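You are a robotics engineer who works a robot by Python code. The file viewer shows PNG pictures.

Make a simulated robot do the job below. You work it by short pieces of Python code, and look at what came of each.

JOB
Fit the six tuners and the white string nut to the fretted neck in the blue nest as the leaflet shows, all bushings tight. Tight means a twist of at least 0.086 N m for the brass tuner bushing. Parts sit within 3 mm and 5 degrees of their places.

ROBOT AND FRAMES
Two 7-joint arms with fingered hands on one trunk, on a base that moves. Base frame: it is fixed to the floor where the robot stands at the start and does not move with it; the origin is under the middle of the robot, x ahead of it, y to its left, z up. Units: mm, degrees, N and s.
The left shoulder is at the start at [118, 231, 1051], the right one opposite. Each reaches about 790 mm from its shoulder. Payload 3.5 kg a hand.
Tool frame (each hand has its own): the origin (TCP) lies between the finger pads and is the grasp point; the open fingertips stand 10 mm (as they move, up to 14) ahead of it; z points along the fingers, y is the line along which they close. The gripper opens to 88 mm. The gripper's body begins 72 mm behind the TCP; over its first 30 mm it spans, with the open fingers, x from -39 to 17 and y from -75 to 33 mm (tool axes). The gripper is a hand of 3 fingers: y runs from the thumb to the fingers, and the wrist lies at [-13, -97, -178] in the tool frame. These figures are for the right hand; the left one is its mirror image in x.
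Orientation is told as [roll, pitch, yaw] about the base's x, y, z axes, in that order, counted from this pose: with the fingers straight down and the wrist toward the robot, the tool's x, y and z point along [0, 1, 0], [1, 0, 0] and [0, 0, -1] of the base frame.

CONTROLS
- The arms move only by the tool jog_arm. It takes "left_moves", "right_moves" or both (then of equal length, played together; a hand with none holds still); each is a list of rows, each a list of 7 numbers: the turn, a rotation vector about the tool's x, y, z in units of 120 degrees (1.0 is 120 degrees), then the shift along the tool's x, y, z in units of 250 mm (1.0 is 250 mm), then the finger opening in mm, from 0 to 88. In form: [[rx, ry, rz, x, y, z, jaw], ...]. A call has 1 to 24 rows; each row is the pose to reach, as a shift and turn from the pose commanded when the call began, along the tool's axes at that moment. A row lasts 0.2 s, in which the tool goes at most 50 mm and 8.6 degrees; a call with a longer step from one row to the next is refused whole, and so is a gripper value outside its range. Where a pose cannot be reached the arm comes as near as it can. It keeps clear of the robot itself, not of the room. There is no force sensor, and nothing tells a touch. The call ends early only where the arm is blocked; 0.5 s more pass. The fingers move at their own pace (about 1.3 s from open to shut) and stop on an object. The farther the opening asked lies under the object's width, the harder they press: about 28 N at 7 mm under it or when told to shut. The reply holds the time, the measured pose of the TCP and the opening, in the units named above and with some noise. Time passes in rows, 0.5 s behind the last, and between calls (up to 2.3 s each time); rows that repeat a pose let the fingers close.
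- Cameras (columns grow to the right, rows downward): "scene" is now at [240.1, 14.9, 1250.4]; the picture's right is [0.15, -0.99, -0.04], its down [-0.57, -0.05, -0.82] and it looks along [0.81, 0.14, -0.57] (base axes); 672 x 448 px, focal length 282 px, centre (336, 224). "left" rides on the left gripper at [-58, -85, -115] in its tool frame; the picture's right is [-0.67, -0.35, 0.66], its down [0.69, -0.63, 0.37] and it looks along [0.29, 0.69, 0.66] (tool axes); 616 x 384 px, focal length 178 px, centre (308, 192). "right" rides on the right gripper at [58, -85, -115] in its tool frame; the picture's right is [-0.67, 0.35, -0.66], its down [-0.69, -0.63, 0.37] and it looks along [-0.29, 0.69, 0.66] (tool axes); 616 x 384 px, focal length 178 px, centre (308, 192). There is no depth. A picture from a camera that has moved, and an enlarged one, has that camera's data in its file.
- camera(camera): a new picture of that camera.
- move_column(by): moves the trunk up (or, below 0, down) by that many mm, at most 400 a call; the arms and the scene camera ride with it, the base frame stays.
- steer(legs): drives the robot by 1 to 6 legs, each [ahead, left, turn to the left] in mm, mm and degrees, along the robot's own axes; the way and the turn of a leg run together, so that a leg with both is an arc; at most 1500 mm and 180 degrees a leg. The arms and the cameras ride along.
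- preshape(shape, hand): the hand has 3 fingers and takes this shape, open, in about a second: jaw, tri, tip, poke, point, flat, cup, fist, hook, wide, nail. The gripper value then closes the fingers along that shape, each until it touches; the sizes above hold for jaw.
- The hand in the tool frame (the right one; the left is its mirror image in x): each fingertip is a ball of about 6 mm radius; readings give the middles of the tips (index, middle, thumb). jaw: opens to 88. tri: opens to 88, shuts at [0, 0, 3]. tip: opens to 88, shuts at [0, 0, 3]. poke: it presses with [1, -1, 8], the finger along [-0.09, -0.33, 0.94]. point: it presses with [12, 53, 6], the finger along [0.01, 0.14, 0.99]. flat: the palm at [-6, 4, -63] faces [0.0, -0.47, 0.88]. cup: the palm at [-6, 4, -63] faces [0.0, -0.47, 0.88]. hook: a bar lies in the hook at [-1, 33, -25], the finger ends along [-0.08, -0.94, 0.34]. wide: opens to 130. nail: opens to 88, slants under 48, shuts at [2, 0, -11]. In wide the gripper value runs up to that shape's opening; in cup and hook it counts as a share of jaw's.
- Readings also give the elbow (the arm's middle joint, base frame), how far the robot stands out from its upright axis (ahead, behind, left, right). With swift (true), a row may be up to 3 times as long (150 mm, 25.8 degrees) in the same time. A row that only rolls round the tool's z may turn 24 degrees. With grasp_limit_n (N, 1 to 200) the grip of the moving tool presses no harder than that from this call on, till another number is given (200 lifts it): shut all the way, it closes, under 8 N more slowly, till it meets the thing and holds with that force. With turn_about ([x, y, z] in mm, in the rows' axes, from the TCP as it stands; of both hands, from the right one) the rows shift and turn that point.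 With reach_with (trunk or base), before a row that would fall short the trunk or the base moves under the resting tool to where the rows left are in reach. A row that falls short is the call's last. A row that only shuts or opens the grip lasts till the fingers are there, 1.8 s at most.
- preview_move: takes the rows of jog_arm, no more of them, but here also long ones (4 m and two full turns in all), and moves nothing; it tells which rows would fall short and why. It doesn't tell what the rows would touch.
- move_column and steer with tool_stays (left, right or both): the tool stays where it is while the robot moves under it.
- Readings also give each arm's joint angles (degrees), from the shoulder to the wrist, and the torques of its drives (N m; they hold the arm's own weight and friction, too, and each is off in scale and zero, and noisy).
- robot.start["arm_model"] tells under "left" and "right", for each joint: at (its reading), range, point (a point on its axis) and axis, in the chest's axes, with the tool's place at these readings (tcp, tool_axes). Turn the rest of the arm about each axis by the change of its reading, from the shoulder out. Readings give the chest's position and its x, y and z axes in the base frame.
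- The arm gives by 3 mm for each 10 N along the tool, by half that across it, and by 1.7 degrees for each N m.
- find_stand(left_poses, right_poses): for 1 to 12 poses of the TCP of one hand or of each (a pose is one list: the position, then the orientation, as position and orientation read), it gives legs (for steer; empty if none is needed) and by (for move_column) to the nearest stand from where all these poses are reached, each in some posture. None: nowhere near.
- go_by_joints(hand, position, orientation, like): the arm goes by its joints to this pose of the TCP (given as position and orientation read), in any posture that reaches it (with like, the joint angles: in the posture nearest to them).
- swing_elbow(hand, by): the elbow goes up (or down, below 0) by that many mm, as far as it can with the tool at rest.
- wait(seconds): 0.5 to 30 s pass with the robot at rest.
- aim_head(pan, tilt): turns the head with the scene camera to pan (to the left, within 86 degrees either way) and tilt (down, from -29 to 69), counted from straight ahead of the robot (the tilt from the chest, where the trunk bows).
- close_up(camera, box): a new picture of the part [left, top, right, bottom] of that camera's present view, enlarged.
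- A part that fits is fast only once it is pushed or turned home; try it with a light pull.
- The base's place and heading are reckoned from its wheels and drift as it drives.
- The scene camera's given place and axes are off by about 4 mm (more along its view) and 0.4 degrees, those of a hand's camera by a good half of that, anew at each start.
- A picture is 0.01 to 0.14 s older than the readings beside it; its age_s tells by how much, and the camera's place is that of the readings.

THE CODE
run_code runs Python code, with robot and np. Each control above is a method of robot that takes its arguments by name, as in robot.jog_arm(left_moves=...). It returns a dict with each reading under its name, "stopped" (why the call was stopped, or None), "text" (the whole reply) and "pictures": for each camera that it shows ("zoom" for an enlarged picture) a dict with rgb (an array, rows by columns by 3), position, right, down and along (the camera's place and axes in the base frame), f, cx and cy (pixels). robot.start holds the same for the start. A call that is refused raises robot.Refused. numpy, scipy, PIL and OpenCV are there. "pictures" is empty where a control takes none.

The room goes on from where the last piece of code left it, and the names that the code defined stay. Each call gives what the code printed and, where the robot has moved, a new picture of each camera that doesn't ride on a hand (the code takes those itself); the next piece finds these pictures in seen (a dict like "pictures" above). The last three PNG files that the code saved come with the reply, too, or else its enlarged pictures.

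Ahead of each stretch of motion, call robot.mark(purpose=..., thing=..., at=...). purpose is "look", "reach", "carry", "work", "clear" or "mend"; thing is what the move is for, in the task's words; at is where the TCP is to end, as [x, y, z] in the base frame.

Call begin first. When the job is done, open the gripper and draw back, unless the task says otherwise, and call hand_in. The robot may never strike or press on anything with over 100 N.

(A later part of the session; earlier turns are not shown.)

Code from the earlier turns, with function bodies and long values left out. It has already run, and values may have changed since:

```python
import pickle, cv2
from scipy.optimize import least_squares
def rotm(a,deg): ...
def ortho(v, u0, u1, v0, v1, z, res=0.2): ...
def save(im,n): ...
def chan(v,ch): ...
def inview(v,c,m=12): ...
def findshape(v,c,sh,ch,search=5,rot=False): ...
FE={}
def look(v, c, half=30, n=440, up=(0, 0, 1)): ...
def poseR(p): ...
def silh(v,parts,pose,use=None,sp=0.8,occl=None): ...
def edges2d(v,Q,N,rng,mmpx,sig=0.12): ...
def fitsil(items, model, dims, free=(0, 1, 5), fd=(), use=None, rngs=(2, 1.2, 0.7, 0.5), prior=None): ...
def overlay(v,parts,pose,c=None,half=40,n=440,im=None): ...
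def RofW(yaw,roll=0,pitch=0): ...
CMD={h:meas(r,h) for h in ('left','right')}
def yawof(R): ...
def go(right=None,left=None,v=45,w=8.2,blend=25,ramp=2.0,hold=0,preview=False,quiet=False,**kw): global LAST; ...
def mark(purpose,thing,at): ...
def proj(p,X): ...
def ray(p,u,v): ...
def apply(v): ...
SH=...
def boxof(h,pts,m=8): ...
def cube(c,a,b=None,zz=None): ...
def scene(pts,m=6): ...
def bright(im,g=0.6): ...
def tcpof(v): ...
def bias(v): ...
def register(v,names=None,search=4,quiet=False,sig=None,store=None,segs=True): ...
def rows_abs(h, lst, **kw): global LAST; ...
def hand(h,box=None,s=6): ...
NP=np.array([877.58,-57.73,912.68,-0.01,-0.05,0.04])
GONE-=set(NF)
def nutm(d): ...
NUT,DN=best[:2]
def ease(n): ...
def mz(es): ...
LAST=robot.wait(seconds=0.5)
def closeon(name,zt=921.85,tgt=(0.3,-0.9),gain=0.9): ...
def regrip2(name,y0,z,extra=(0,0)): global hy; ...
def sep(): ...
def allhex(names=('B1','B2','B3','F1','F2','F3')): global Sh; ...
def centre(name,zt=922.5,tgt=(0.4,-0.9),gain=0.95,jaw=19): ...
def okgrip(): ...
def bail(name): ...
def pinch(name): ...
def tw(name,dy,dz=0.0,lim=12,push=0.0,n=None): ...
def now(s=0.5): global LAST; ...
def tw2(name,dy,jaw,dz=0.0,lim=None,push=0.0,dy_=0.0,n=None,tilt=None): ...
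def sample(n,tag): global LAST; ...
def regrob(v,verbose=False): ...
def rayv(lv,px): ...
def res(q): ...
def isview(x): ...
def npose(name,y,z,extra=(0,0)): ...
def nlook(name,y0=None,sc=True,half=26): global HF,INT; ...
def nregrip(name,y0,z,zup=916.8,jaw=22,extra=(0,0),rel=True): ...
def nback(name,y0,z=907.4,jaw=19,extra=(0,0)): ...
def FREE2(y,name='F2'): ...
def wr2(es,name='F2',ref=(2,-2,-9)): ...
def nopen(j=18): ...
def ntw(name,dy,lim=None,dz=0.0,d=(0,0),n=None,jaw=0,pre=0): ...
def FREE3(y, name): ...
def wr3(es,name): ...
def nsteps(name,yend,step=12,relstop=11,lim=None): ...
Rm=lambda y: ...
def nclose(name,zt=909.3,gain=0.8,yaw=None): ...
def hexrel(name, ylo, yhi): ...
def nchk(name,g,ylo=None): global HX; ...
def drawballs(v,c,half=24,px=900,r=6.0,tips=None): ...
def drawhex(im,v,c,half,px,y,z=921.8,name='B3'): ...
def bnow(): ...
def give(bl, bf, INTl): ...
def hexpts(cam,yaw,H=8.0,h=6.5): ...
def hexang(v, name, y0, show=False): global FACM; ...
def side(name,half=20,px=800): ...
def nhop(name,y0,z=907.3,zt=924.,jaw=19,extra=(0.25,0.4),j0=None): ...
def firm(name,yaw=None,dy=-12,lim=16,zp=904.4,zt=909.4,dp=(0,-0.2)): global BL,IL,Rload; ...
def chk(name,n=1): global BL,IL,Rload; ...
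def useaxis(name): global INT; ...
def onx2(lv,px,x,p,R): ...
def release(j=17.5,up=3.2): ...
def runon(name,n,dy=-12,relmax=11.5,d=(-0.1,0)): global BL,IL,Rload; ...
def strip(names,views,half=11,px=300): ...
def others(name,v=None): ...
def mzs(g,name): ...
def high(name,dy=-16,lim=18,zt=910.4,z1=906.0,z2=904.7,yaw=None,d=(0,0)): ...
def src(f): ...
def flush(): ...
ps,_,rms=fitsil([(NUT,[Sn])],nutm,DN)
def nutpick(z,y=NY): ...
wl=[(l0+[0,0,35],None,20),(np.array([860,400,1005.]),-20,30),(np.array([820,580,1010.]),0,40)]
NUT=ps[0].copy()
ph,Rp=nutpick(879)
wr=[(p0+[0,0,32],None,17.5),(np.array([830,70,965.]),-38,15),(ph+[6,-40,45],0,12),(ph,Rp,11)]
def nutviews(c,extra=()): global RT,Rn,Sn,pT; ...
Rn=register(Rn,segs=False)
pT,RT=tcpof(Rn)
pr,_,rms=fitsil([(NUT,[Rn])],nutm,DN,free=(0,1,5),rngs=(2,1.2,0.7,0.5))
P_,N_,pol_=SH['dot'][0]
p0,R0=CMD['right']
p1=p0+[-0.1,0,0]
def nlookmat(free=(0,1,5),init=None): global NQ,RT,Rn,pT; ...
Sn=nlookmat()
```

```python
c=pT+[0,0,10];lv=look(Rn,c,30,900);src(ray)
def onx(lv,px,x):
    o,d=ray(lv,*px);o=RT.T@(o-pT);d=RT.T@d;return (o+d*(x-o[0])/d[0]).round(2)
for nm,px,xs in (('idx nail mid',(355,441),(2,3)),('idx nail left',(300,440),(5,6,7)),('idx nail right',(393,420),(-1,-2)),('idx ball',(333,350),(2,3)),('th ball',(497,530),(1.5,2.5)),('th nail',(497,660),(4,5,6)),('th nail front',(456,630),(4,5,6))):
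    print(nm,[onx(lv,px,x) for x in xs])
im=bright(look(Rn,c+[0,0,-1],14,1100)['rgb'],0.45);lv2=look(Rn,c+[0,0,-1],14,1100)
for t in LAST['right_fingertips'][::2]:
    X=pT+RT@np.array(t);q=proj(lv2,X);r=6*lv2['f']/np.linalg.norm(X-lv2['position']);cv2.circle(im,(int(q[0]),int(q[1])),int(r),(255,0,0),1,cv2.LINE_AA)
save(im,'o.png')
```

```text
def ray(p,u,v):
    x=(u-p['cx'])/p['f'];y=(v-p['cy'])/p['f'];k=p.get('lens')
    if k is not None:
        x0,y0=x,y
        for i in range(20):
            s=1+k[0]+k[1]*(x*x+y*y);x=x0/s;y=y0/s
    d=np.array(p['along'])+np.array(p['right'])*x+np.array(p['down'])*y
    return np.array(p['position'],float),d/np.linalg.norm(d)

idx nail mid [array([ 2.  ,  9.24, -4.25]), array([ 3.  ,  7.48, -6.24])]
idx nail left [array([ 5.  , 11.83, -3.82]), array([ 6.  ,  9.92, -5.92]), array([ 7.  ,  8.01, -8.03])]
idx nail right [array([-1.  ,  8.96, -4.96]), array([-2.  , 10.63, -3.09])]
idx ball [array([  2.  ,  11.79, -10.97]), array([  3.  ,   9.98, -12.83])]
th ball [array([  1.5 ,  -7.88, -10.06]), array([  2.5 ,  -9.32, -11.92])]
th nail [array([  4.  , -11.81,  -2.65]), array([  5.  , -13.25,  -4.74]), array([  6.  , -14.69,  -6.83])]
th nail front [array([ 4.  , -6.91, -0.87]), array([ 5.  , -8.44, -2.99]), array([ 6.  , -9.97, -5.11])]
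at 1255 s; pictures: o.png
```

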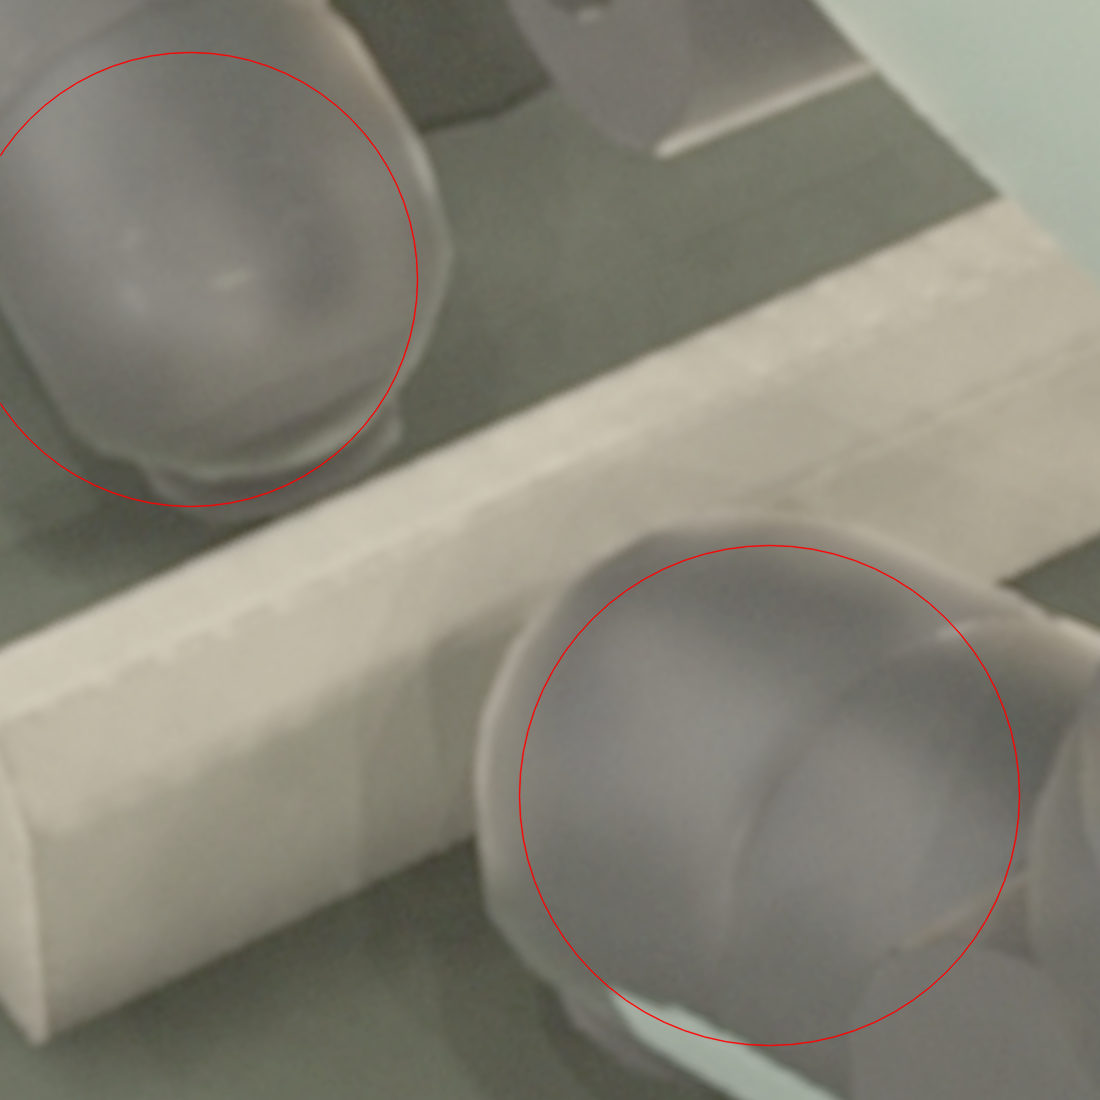

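```python
p0,R0=CMD['right'];p1=p0+[0,0,1.5]
mark('reach','white string nut',p1)
rows_abs('right',[(p1,R0,11),(p1,R0,11),(p1,R0,0)],grasp_limit_n=5)
Sn=nlookmat(free=(0,1,4,5))
```

```text
right t 1256.3 p [729.51 380.01 864.9 ] yaw 3.2 err [-1.42 -0.07  1.7 ] [ 0.08  0.31 -0.19] open 2.2 
reg right 10 0 / 0 dv [-0.08 -0.33  0.46  0.08 -0.06 -0.09] med 0.032 0.000 sd [0.04 0.08 0.07]
tcp [730.03 379.99 865.86] bias [-0.89 -0.09  2.66] nut [729.45 376.83 867.5    0.    -0.3    5.48] 0.042 nut in tool [-3.12 -0.76 -1.64] 2.2 [[2.3, 6.7, -11.2], [-7.1, -3.2, -44.1], [1.9, -8.6, -12.3]]
at 1256 s; pictures: scene, o.png
```

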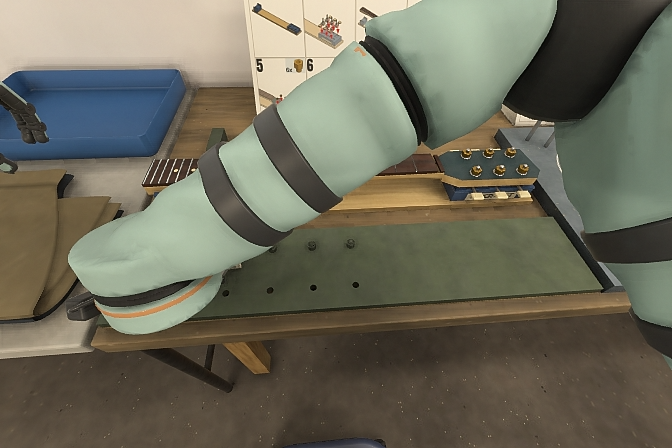

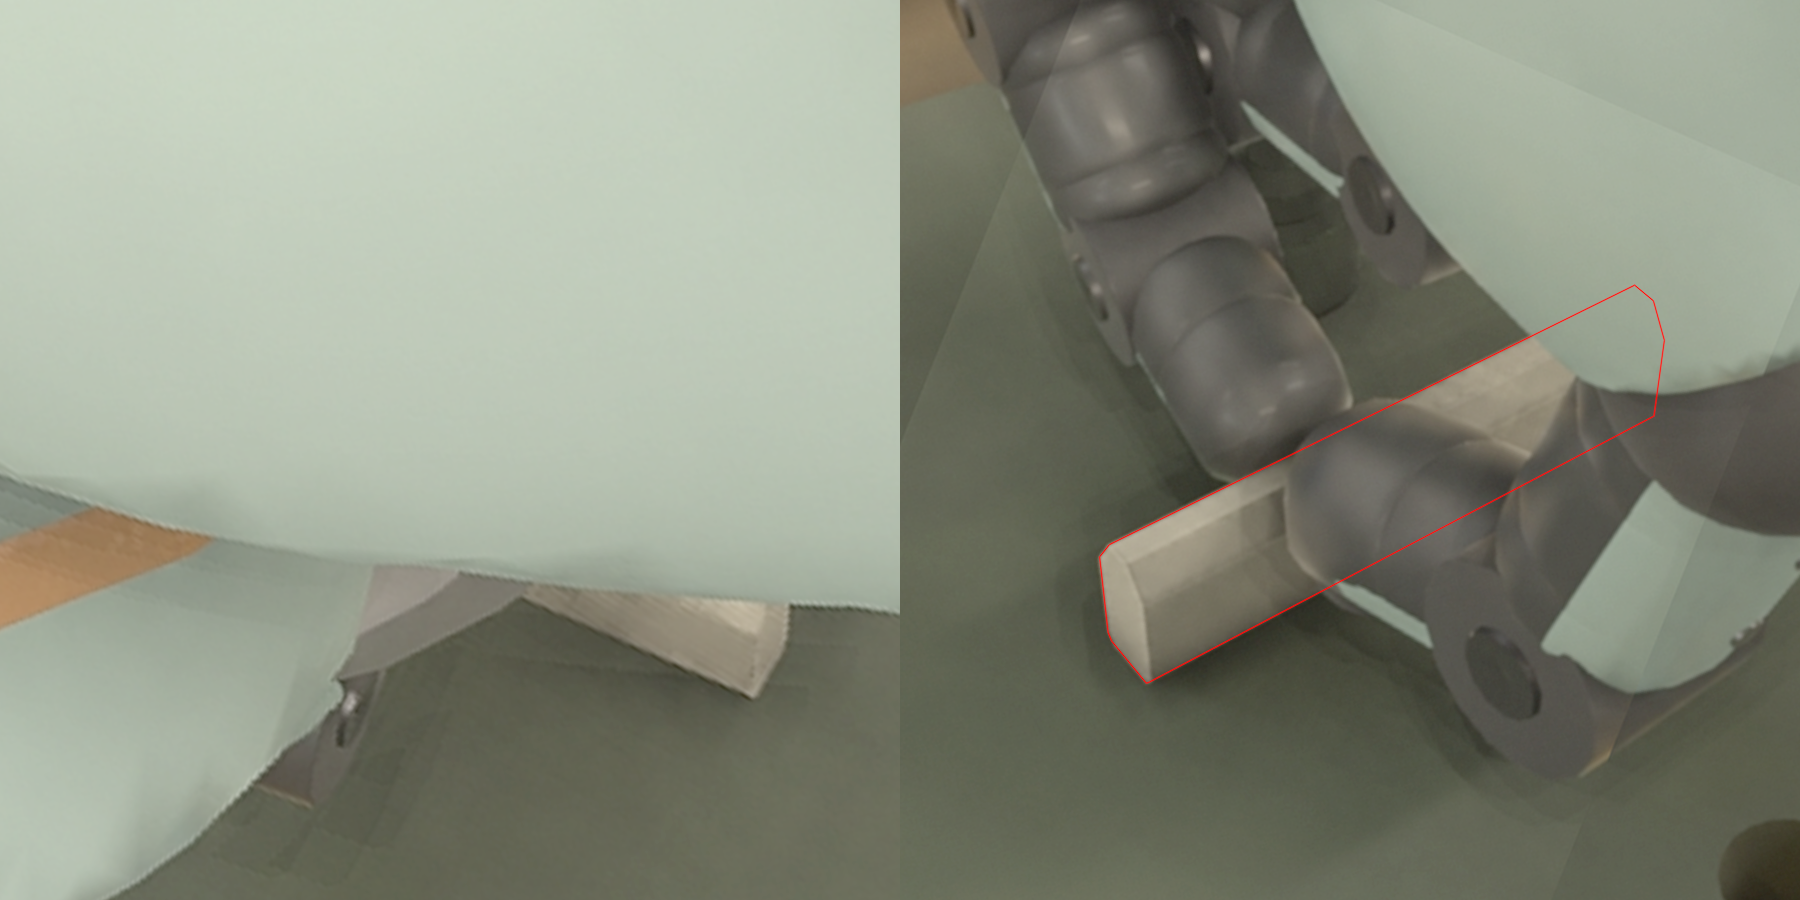

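```python
NIT=np.r_[RT.T@(NQ[:3]-pT)];NIR=RT.T@poseR(NQ);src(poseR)
def posefrom(p,R):
    return np.r_[p,least_squares(lambda a:(poseR(np.r_[0,0,0,a])-R).ravel(),[0,0,np.degrees(np.arctan2(R[1,0],R[0,0]))]).x]
p0,R0=CMD['right']
mark('carry','white string nut',np.array([877.2,44.3,914.]))
rows_abs('right',[(p0+[0,0,2.5],R0,0),(p0+[0,0,8],R0,0),(p0+[0,0,14],R0,0)],grasp_limit_n=5)
Rn=register(hand('right',[40,0,480,384]),segs=False);pT,RT=tcpof(Rn)
q0=posefrom(pT+RT@NIT,RT@NIR)
pr,_,rms=fitsil([(q0,[Rn])],nutm,DN,free=(0,1,2,3,4,5),rngs=(1.5,1.0,0.7,0.5),prior=lambda x:np.r_[(x[:3]-q0[:3])/1.0*0.1,(x[3:6]-q0[3:6])/3*0.1]);NQ=pr[0]
print('pred',q0.round(2),'fit',NQ.round(2),rms,'in tool',(RT.T@(NQ[:3]-pT)).round(2),LAST['right_opening'],LAST['right_fingertips'])
c=pT+[0,0,10];Sn=apply(scene(cube(c,35,45,25),3))
save(np.hstack([bright(overlay(Sn,nutm(DN),q0,c=c,half=30,n=900),0.6),bright(overlay(Rn,nutm(DN),q0,c=c,half=30,n=900),0.6)]),'o.png')
```

```text
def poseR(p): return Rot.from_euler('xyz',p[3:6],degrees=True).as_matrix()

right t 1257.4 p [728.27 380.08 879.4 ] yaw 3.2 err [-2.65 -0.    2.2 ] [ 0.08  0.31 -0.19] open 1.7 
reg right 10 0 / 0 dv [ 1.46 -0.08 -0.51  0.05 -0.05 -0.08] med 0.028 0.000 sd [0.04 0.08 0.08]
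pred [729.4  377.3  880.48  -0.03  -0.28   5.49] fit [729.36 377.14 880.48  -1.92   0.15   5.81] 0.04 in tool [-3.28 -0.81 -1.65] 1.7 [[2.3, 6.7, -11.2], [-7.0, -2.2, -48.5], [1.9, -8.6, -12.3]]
at 1257 s; pictures: scene, o.png
```

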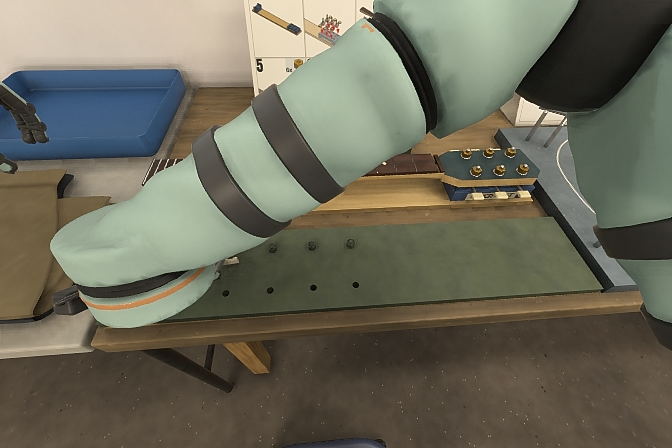

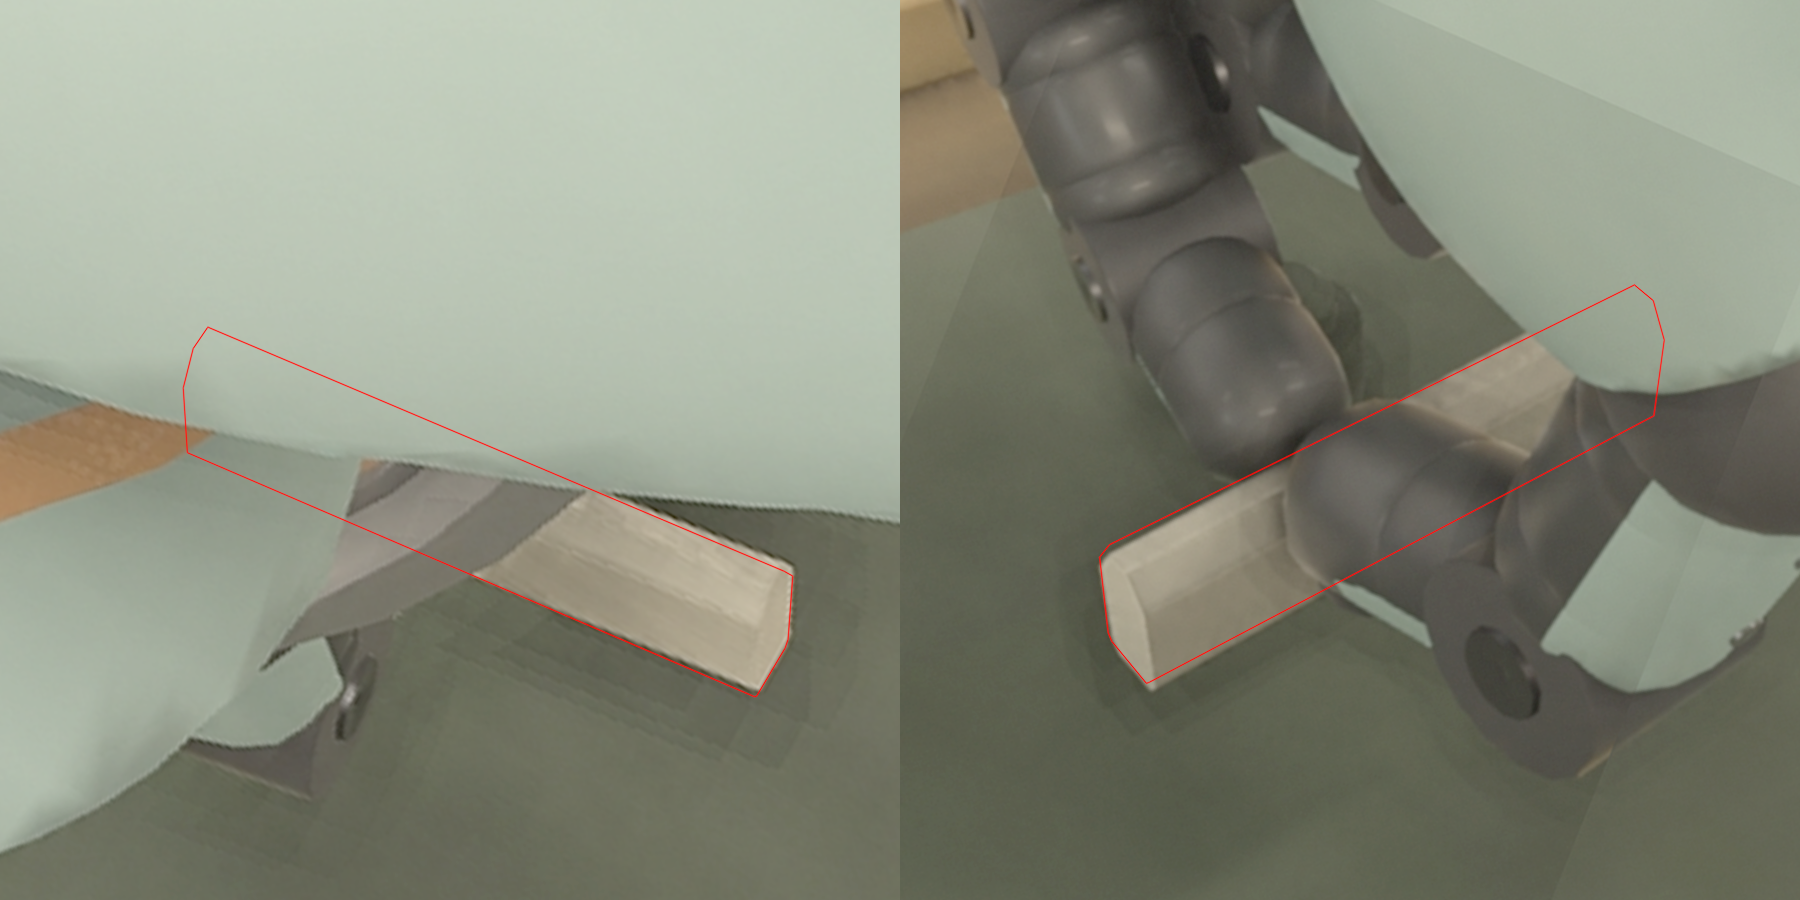

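```python
NIT=RT.T@(NQ[:3]-pT);NIR=RT.T@poseR(NQ);SLOT=np.array([877.15,44.3,916.0]);SY=-89.67
Rpl=RofW(SY-2.5);bia=np.array([-0.6,0.4,2.2])
def handfor(nutpos,R): return np.array(nutpos)-R@NIT-bia
ph=handfor([SLOT[0],SLOT[1],931.5],Rpl);print(ph)
p0,R0=CMD['right']
wr=[(p0+[2,-4,42],None,0),(np.array([800,200,958.]),-42,0),(ph+[-3,6,20],yawof(Rpl),0),(ph,Rpl,0)]
mark('carry','white string nut',ph)
go(right=wr,v=36,w=7,blend=[22,50,14],ramp=2.0,grasp_limit_n=5)
def slotlook(free=(0,1,2,3,4,5),show=True,half=30):
    global Rn,Sn,pT,RT,NQ,NIT,NIR
    Rn=regrob(hand('right',boxof('right',cube(NP[:3]+[0,5,0],40,85,0.1)+cube(SLOT+[0,0,8],32,25,14),3)));pT,RT=tcpof(Rn)
    Sn=register(scene(cube(NP[:3]+[0,5,5],45,85,22)+cube(FE['d7'][1],6)+cube(FE['d6'][1],6)+cube(SLOT+[0,0,8],32,25,16),3))
    q0=posefrom(pT+RT@NIT,RT@NIR)
    pr,_,rms=fitsil([(q0,[Rn,Sn])],nutm,DN,free=free,rngs=(1.5,1.0,0.7,0.5),prior=lambda x:(x-q0[list(free)])/np.array([1,1,1,3,3,3])[list(free)]*0.05);NQ=pr[0]
    print('tcp',pT.round(2),'bias',bias(Rn)[0].round(2),'\npred',q0.round(2),'\nfit ',NQ.round(2),rms,'in tool',(RT.T@(NQ[:3]-pT)).round(2),LAST['right_opening'],LAST['right_fingertips'])
    c=np.r_[SLOT[:2],NQ[2]+2]
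    save(np.hstack([bright(overlay(v,nutm(DN),NQ,c=c,half=half,n=900),0.6) for v in (Sn,Rn)]),'o.png')
slotlook()
```

```text
[881.00035131  42.97009655 927.65341807]
right t 1262.0 p [880.12  44.67 928.  ] yaw -92.1 err [-0.88  1.7   0.35] [-0.   -0.1   0.12] open 1.3 
reg [-0.34 -1.87  0.78 -0.   -0.01  0.  ] [0.18 0.22 0.27] score 121 n 8 alt (118, array([-0.3, -1.4,  1.2]))
reg scene 3 174 / 247 dv [ 0.38 -0.14  0.38 -0.05  0.07  0.03] med 0.015 0.067 sd [0.24 0.24 0.25]
tcp [880.1   42.57 928.42] bias [-0.91 -0.4   0.77] 
pred [876.84  43.49 930.06  -1.98  -0.1  -89.41] 
fit  [876.2   45.56 931.1   -9.06  14.83 -91.85] 0.111 in tool [-3.99 -2.85 -2.68] 1.3 [[2.8, 5.3, -11.3], [-7.0, -2.2, -48.5], [2.1, -6.8, -12.0]]
at 1262 s; pictures: scene, o.png
```

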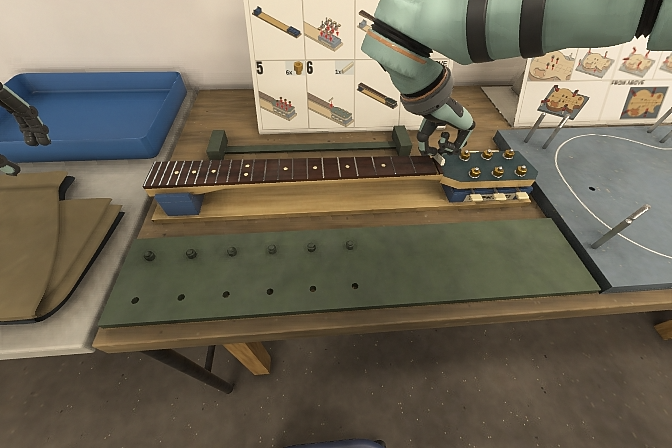

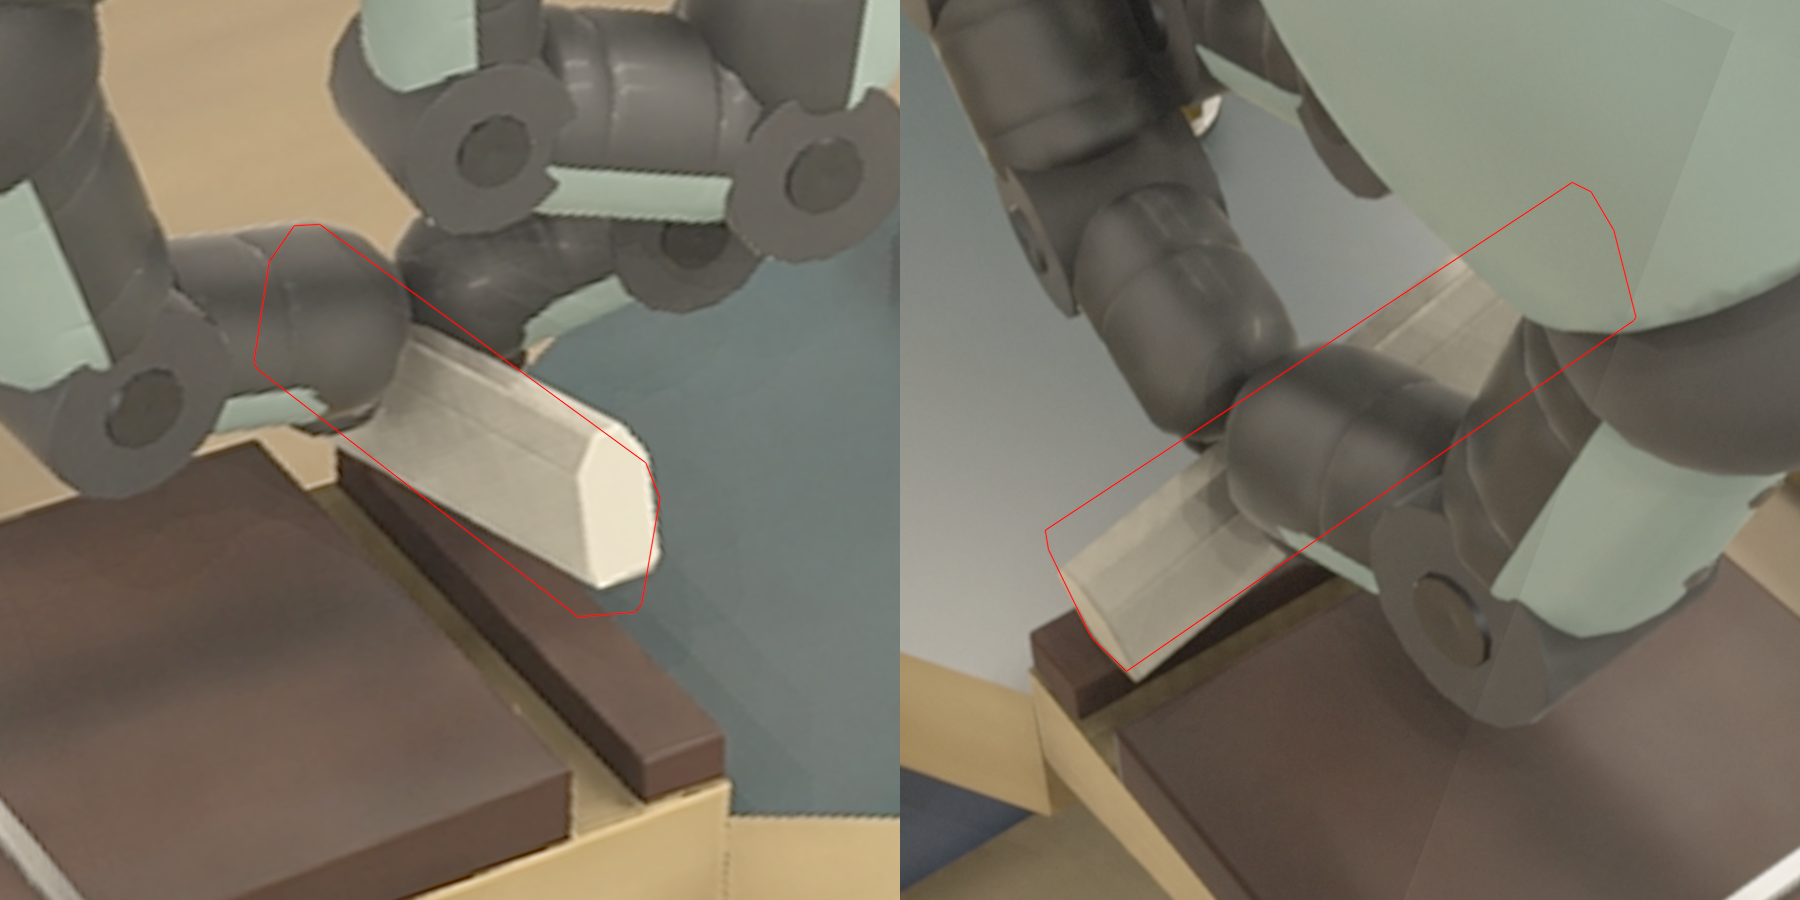

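```python
def nutfit(q0,rolls=(-20,-14,-8,-2,4),dzs=(-1.5,0),views=None):
    out=[];views=views or [Rn,Sn]
    for r in rolls:
        for dz in dzs:
            q=q0.copy();q[3]=r;R0_=poseR(q0);R1_=poseR(q);g=np.array([0,5.5,8.5]);q[:3]+=R0_@g-R1_@g+[0,0,dz]
            pr,_,rms=fitsil([(q,views)],nutm,DN,free=(0,1,2,3,4,5),rngs=(2.0,1.2,0.7,0.5),prior=lambda x:(x-q)/np.array([1,1,1,5,3,3])*0.05)
            sc=0
            for v in views:
                S,mm=silh(v,nutm(DN),pr[0],None);o,w=edges2d(v,S[:,4:6],S[:,6:8],0.6,mm);sc+=float((np.clip(w/50,0,1)*(np.abs(o)<0.15)).sum())
            out.append((sc,pr[0],rms))
    out.sort(key=lambda x:-x[0])
    for o in out[:4]: print(round(o[0]),o[1].round(2),o[2])
    return out[0][1]
NQ=nutfit(posefrom(pT+RT@NIT,RT@NIR))
c=np.r_[SLOT[:2],NQ[2]+2]
save(np.hstack([bright(overlay(v,nutm(DN),NQ,c=c,half=30,n=900),0.6) for v in (Sn,Rn)]),'o.png')
R_=poseR(NQ)
for t in LAST['right_fingertips'][::2]: print('tip in nut',(R_.T@(pT+RT@np.array(t)-NQ[:3])).round(2))
print('ends',[(NQ[:3]+R_@[0,s*21.5,0]).round(2) for s in (1,-1)])
```

```text
101 [875.38  43.65 930.27 -17.61   0.34 -90.76] 0.076
101 [875.38  43.65 930.26 -17.64   0.34 -90.79] 0.075
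101 [875.38  43.66 930.27 -17.61   0.39 -90.78] 0.075
101 [875.38  43.66 930.27 -17.62   0.38 -90.78] 0.075
tip in nut [ 6.33  4.17 11.29]
tip in nut [-5.79  3.57 11.76]
ends [array([895.87,  43.42, 923.76]), array([854.89,  43.89, 936.77])]
at 1262 s; pictures: o.png
```

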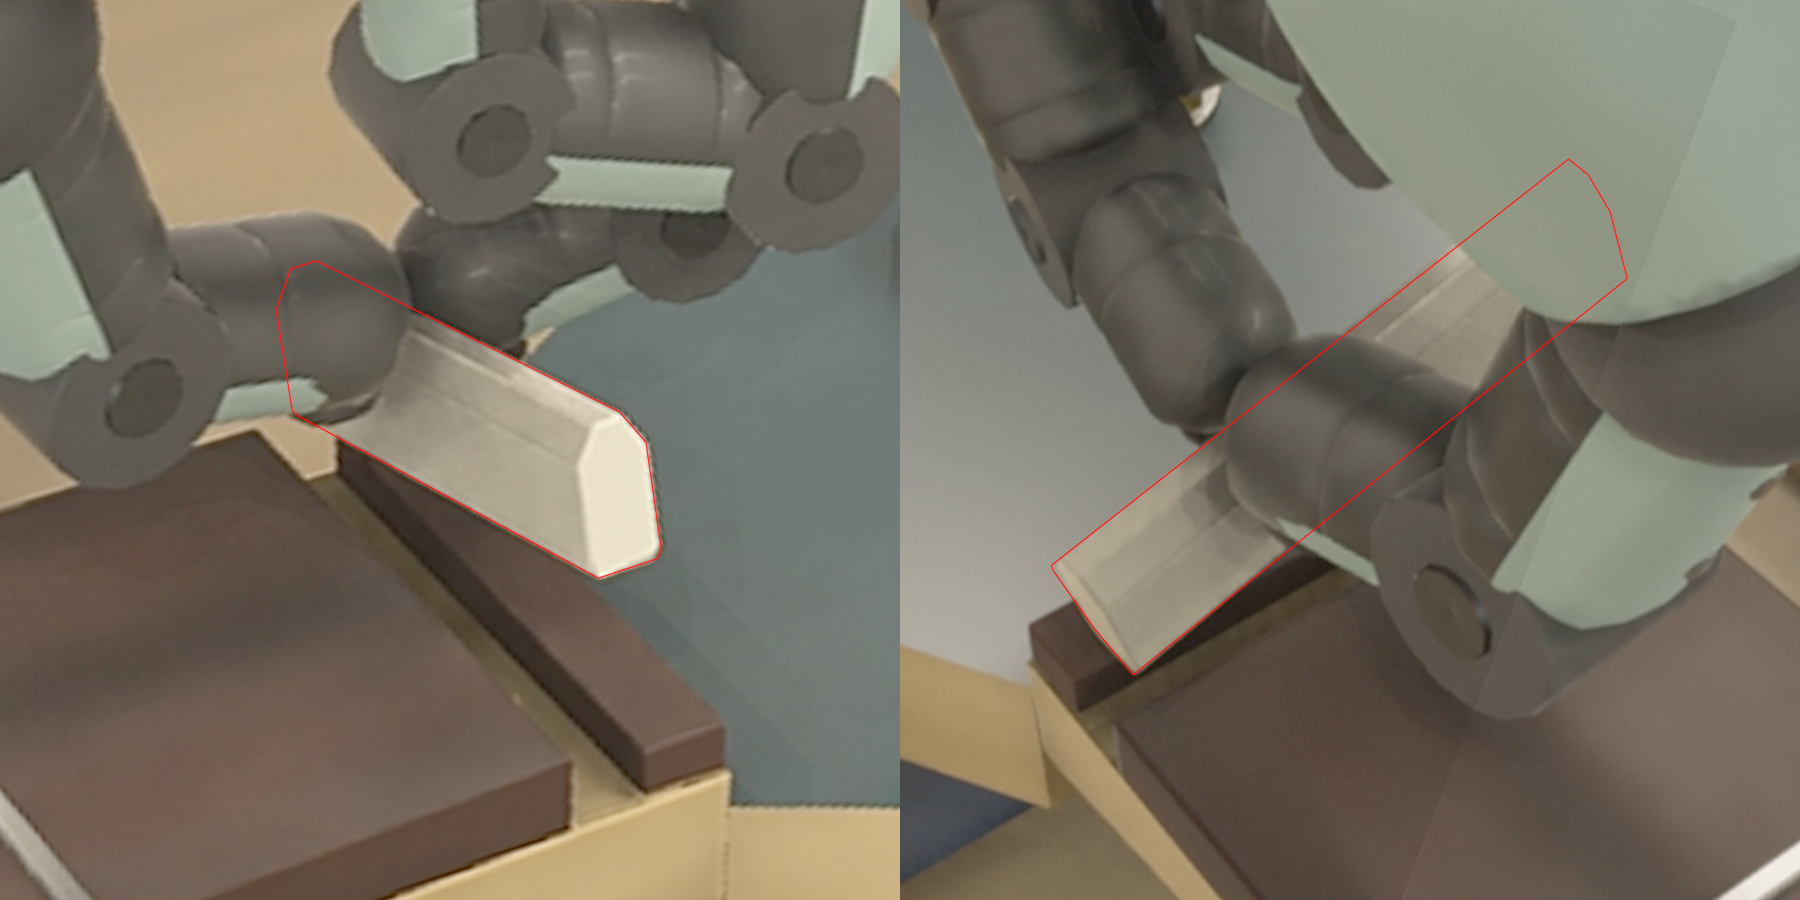

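```python
NIT=RT.T@(NQ[:3]-pT);NIR=RT.T@poseR(NQ)
def nmove(d,dyaw=0,n=1,jaw=0,purpose='carry',**kw):
    p0,R0=CMD['right'];g=np.array([2.4,-0.8,-9.]);rows=[]
    for t in (np.arange(1,n+1)/n if n<3 else ease(n)):
        R=rotm([0,0,1],dyaw*t)@R0;rows.append((p0+R0@g-R@g+np.array(d)*t,R,jaw))
    mark(purpose,'white string nut',rows[-1][0]);return rows_abs('right',rows,**kw)
def slot2(rolls=(-6,0,6),half=30):
    global Rn,Sn,pT,RT,NQ,NIT,NIR
    Rn=regrob(hand('right',boxof('right',cube(NP[:3]+[0,5,0],40,85,0.1)+cube(SLOT+[0,0,8],32,25,14),3)));pT,RT=tcpof(Rn)
    Sn=register(scene(cube(NP[:3]+[0,5,5],45,85,22)+cube(FE['d7'][1],6)+cube(FE['d6'][1],6)+cube(SLOT+[0,0,8],32,25,16),3),quiet=True)
    q0=posefrom(pT+RT@NIT,RT@NIR);print('tcp',pT.round(2),'bias',bias(Rn)[0].round(2),'pred',q0.round(2))
    NQ=nutfit(q0,rolls=q0[3]+np.array(rolls),dzs=(-0.7,0.7));R_=poseR(NQ);NIT=RT.T@(NQ[:3]-pT);NIR=RT.T@R_
    print('tips in nut',[(R_.T@(pT+RT@np.array(t)-NQ[:3])).round(1) for t in LAST['right_fingertips'][::2]],LAST['right_opening'],'ends',[(NQ[:3]+R_@[0,s*21.5,0]).round(2) for s in (1,-1)])
    c=np.r_[SLOT[:2],NQ[2]+2]
    save(np.hstack([bright(overlay(v,nutm(DN),NQ,c=c,half=half,n=900),0.6) for v in (Sn,Rn)]),'o.png')
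nmove([0,0.5,-2.2],1.1,grasp_limit_n=5)
slot2()
```

```text
right t 1262.5 p [881.16  44.06 927.6 ] yaw -91.2 err [0.14 0.63 2.15] [-0.2   0.   -0.08] open 1.3 
reg [-1.14 -0.86 -0.34  0.04 -0.02  0.09] [0.19 0.22 0.27] score 116 n 14 alt (109, array([-1.1, -0.8,  0.2]))
tcp [880.47  43.31 927.17] bias [-0.55 -0.11  1.72] pred [875.74  44.33 929.02 -17.7    0.18 -89.78]
121 [875.85  44.23 929.2  -16.14   0.25 -87.95] 0.063
121 [875.84  44.22 929.19 -16.14   0.26 -87.97] 0.063
121 [875.85  44.23 929.2  -16.14   0.24 -87.96] 0.063
121 [875.85  44.23 929.2  -16.13   0.24 -87.95] 0.063
tips in nut [array([ 6.4,  4.2, 10.9]), array([-5.7,  4. , 11.5])] 1.3 ends [array([896.49,  44.99, 923.22]), array([855.21,  43.46, 935.17])]
at 1263 s; pictures: scene, o.png
```

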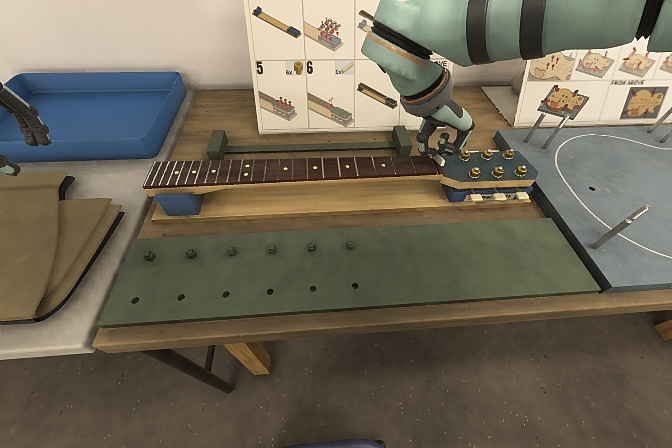

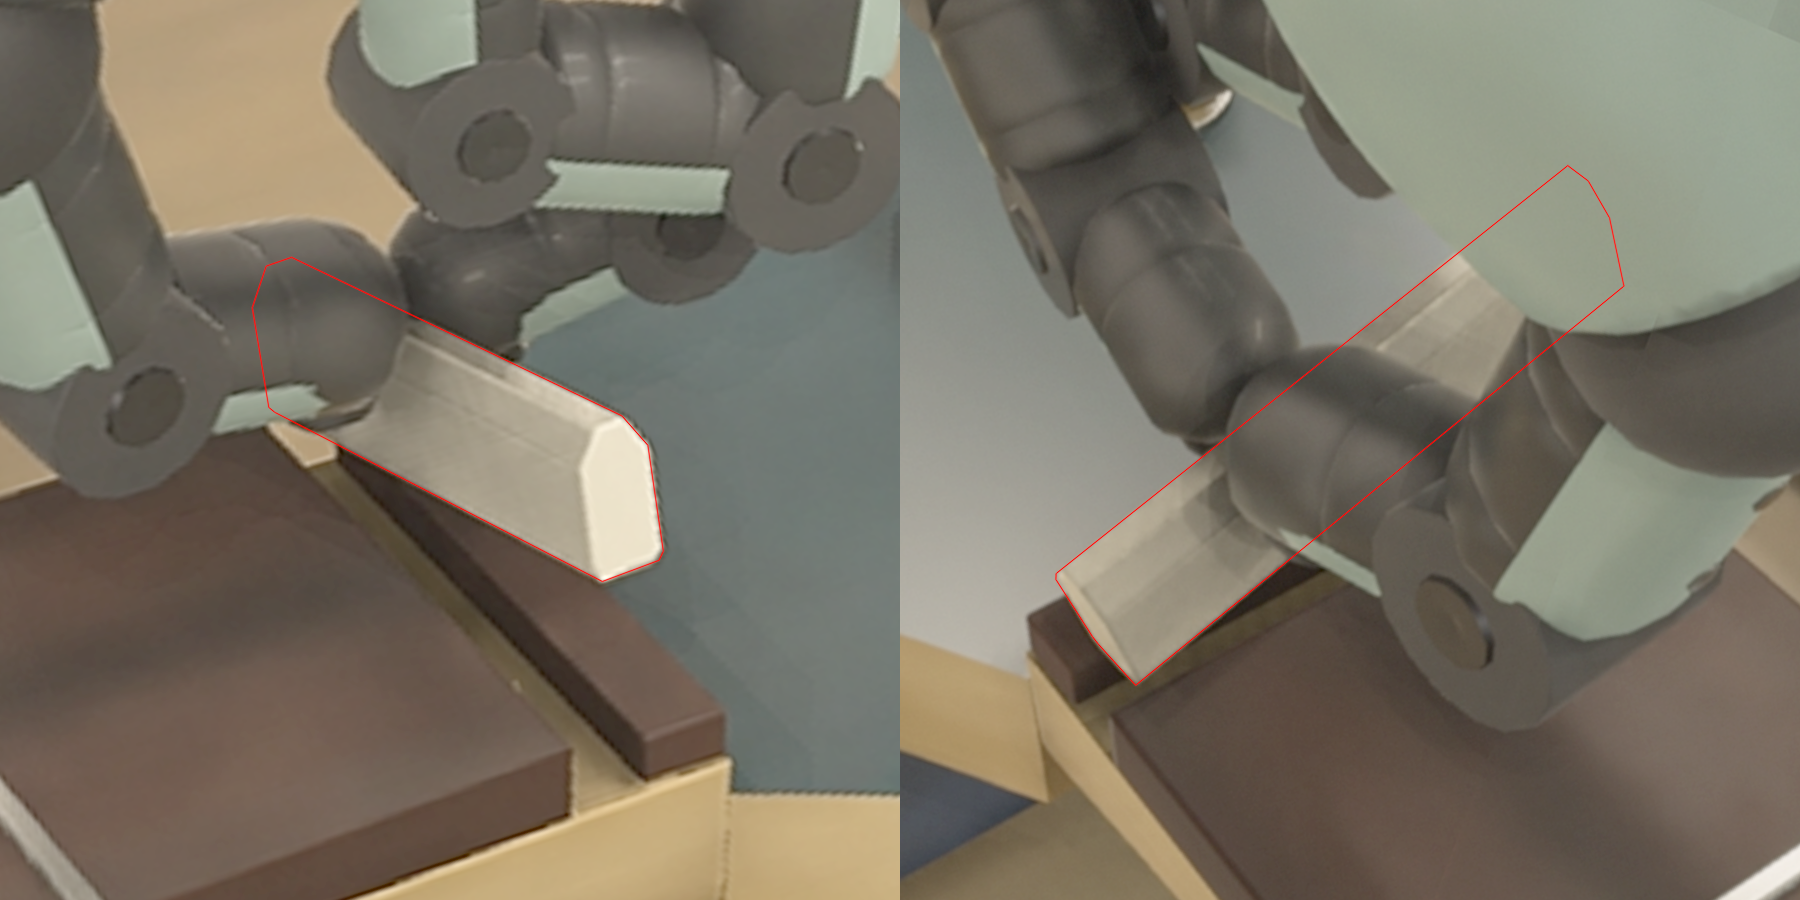

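```python
nmove([-0.2,0.1,-5.8],-0.7,n=3,grasp_limit_n=5)
slot2(rolls=(-2,4,10))
```

```text
right t 1263.5 p [880.42  45.24 921.  ] yaw -91.6 err [-0.38  1.69  1.35] [0.3  0.09 0.22] open 1.3 
reg [-1.37 -1.29  0.31  0.01 -0.02  0.05] [0.17 0.21 0.25] score 119 n 12 alt (60, array([-0.3, -0.1,  0.5]))
tcp [879.76  43.35 921.1 ] bias [-1.05 -0.2   1.45] pred [875.15  44.28 923.14 -16.2    0.72 -88.39]
83 [876.97  44.78 921.9   -0.81   0.25 -88.51] 0.09
72 [876.32  44.31 921.27  -3.86   0.24 -90.68] 0.094
70 [876.33  44.32 921.27  -3.86   0.27 -90.67] 0.094
70 [876.36  44.32 921.27  -3.82   0.24 -90.62] 0.094
tips in nut [array([ 6.9,  5.1, 10.6]), array([-5.2,  5.1, 11.3])] 1.3 ends [array([898.46,  45.34, 921.59]), array([855.48,  44.22, 922.2 ])]
at 1264 s; pictures: scene, o.png
```

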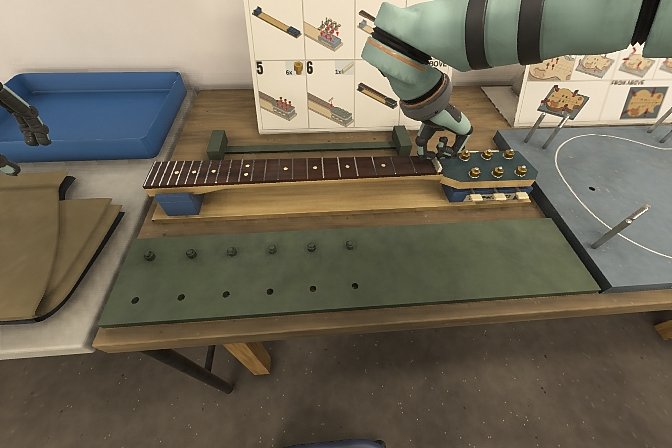

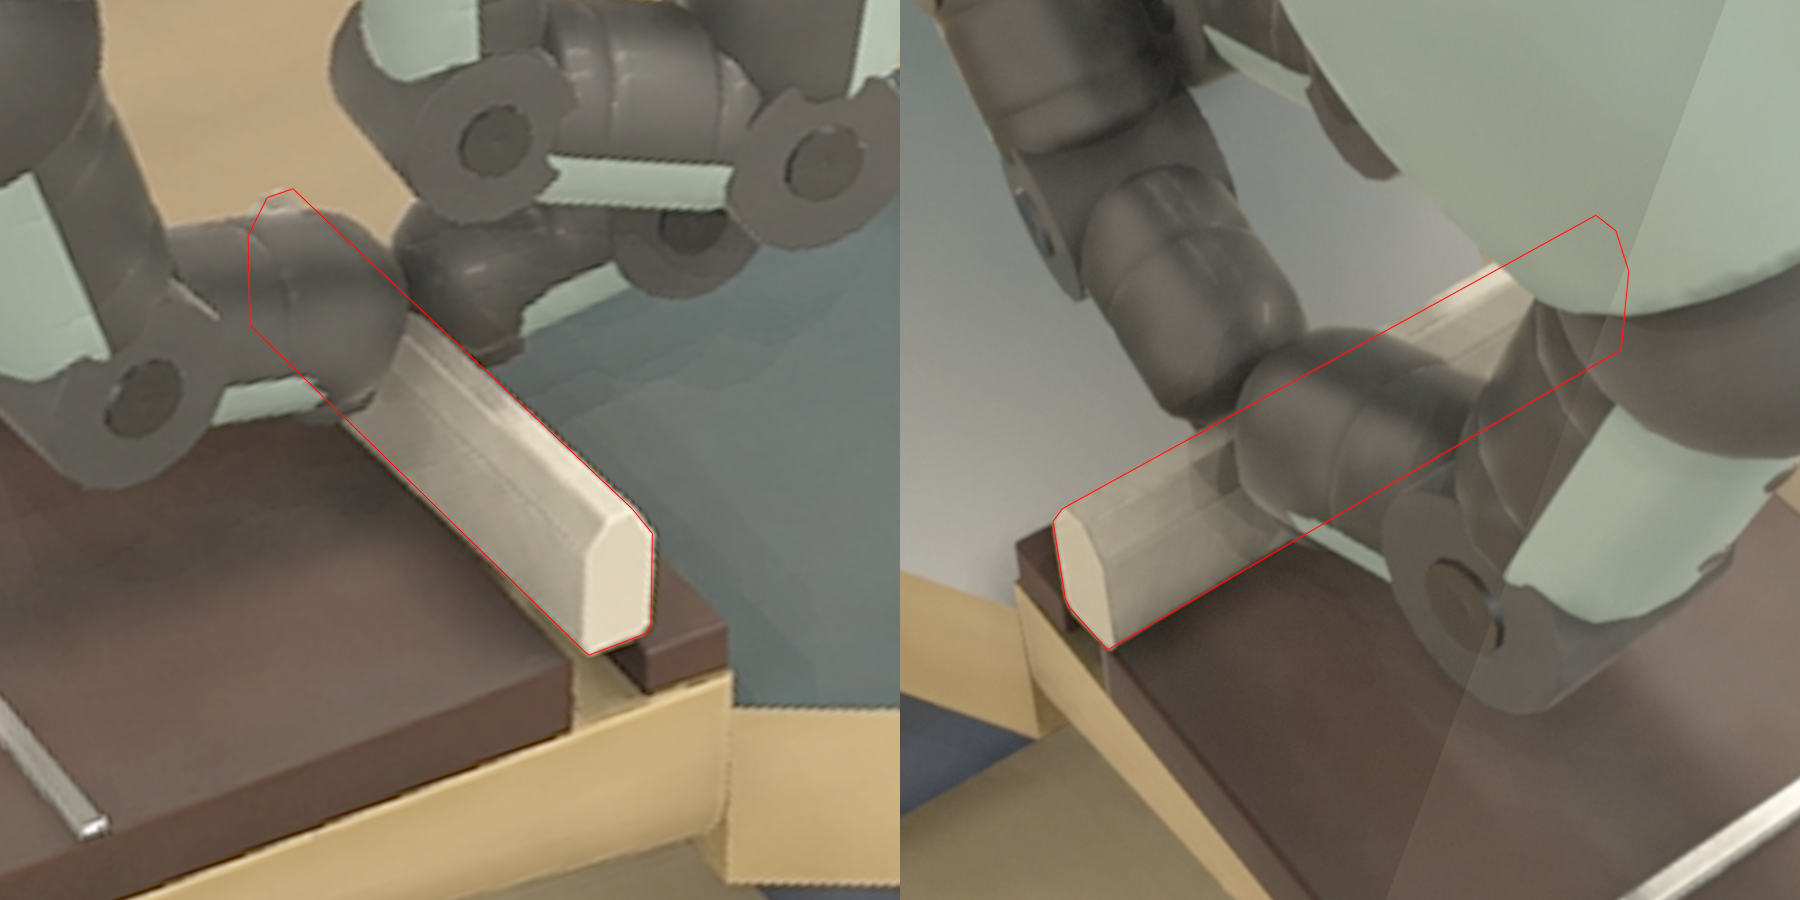

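```python
p0,R0=CMD['right'];g=np.array([2.4,-0.8,-9.]);R1=rotm([0,0,1],-1.4)@R0;p1=p0+R0@g-R1@g+[0.1,-1.0,0]
mark('carry','white string nut',p1+[0,0,-1.5])
rows_abs('right',[(p1,R1,0),(p1+[0,0,-1.5],R1,0)],grasp_limit_n=5)
slot2(rolls=(-3,0,3),half=26)
```

```text
right t 1264.2 p [878.8  43.6 918.5] yaw -93.2 err [-2.09  0.99  0.35] [ 0.1  -0.01  0.02] open 1.3 
reg [-0.55 -0.84  0.56  0.1   0.    0.11] [0.17 0.18 0.24] score 127 n 15 alt None
tcp [879.09  42.5  919.23] bias [-1.8  -0.11  1.08] pred [876.34  44.   920.02  -0.75   0.15 -90.04]
84 [876.07  44.12 920.3   -3.78   0.28 -90.33] 0.085
84 [876.08  44.12 920.3   -3.77   0.3  -90.35] 0.085
84 [876.08  44.12 920.3   -3.77   0.29 -90.33] 0.085
84 [876.08  44.12 920.31  -3.76   0.21 -90.32] 0.087
tips in nut [array([ 7. ,  4.9, 10.6]), array([-5.1,  4.7, 11.3])] 1.3 ends [array([897.53,  44.01, 918.88]), array([854.62,  44.24, 921.72])]
at 1264 s; pictures: scene, o.png
```

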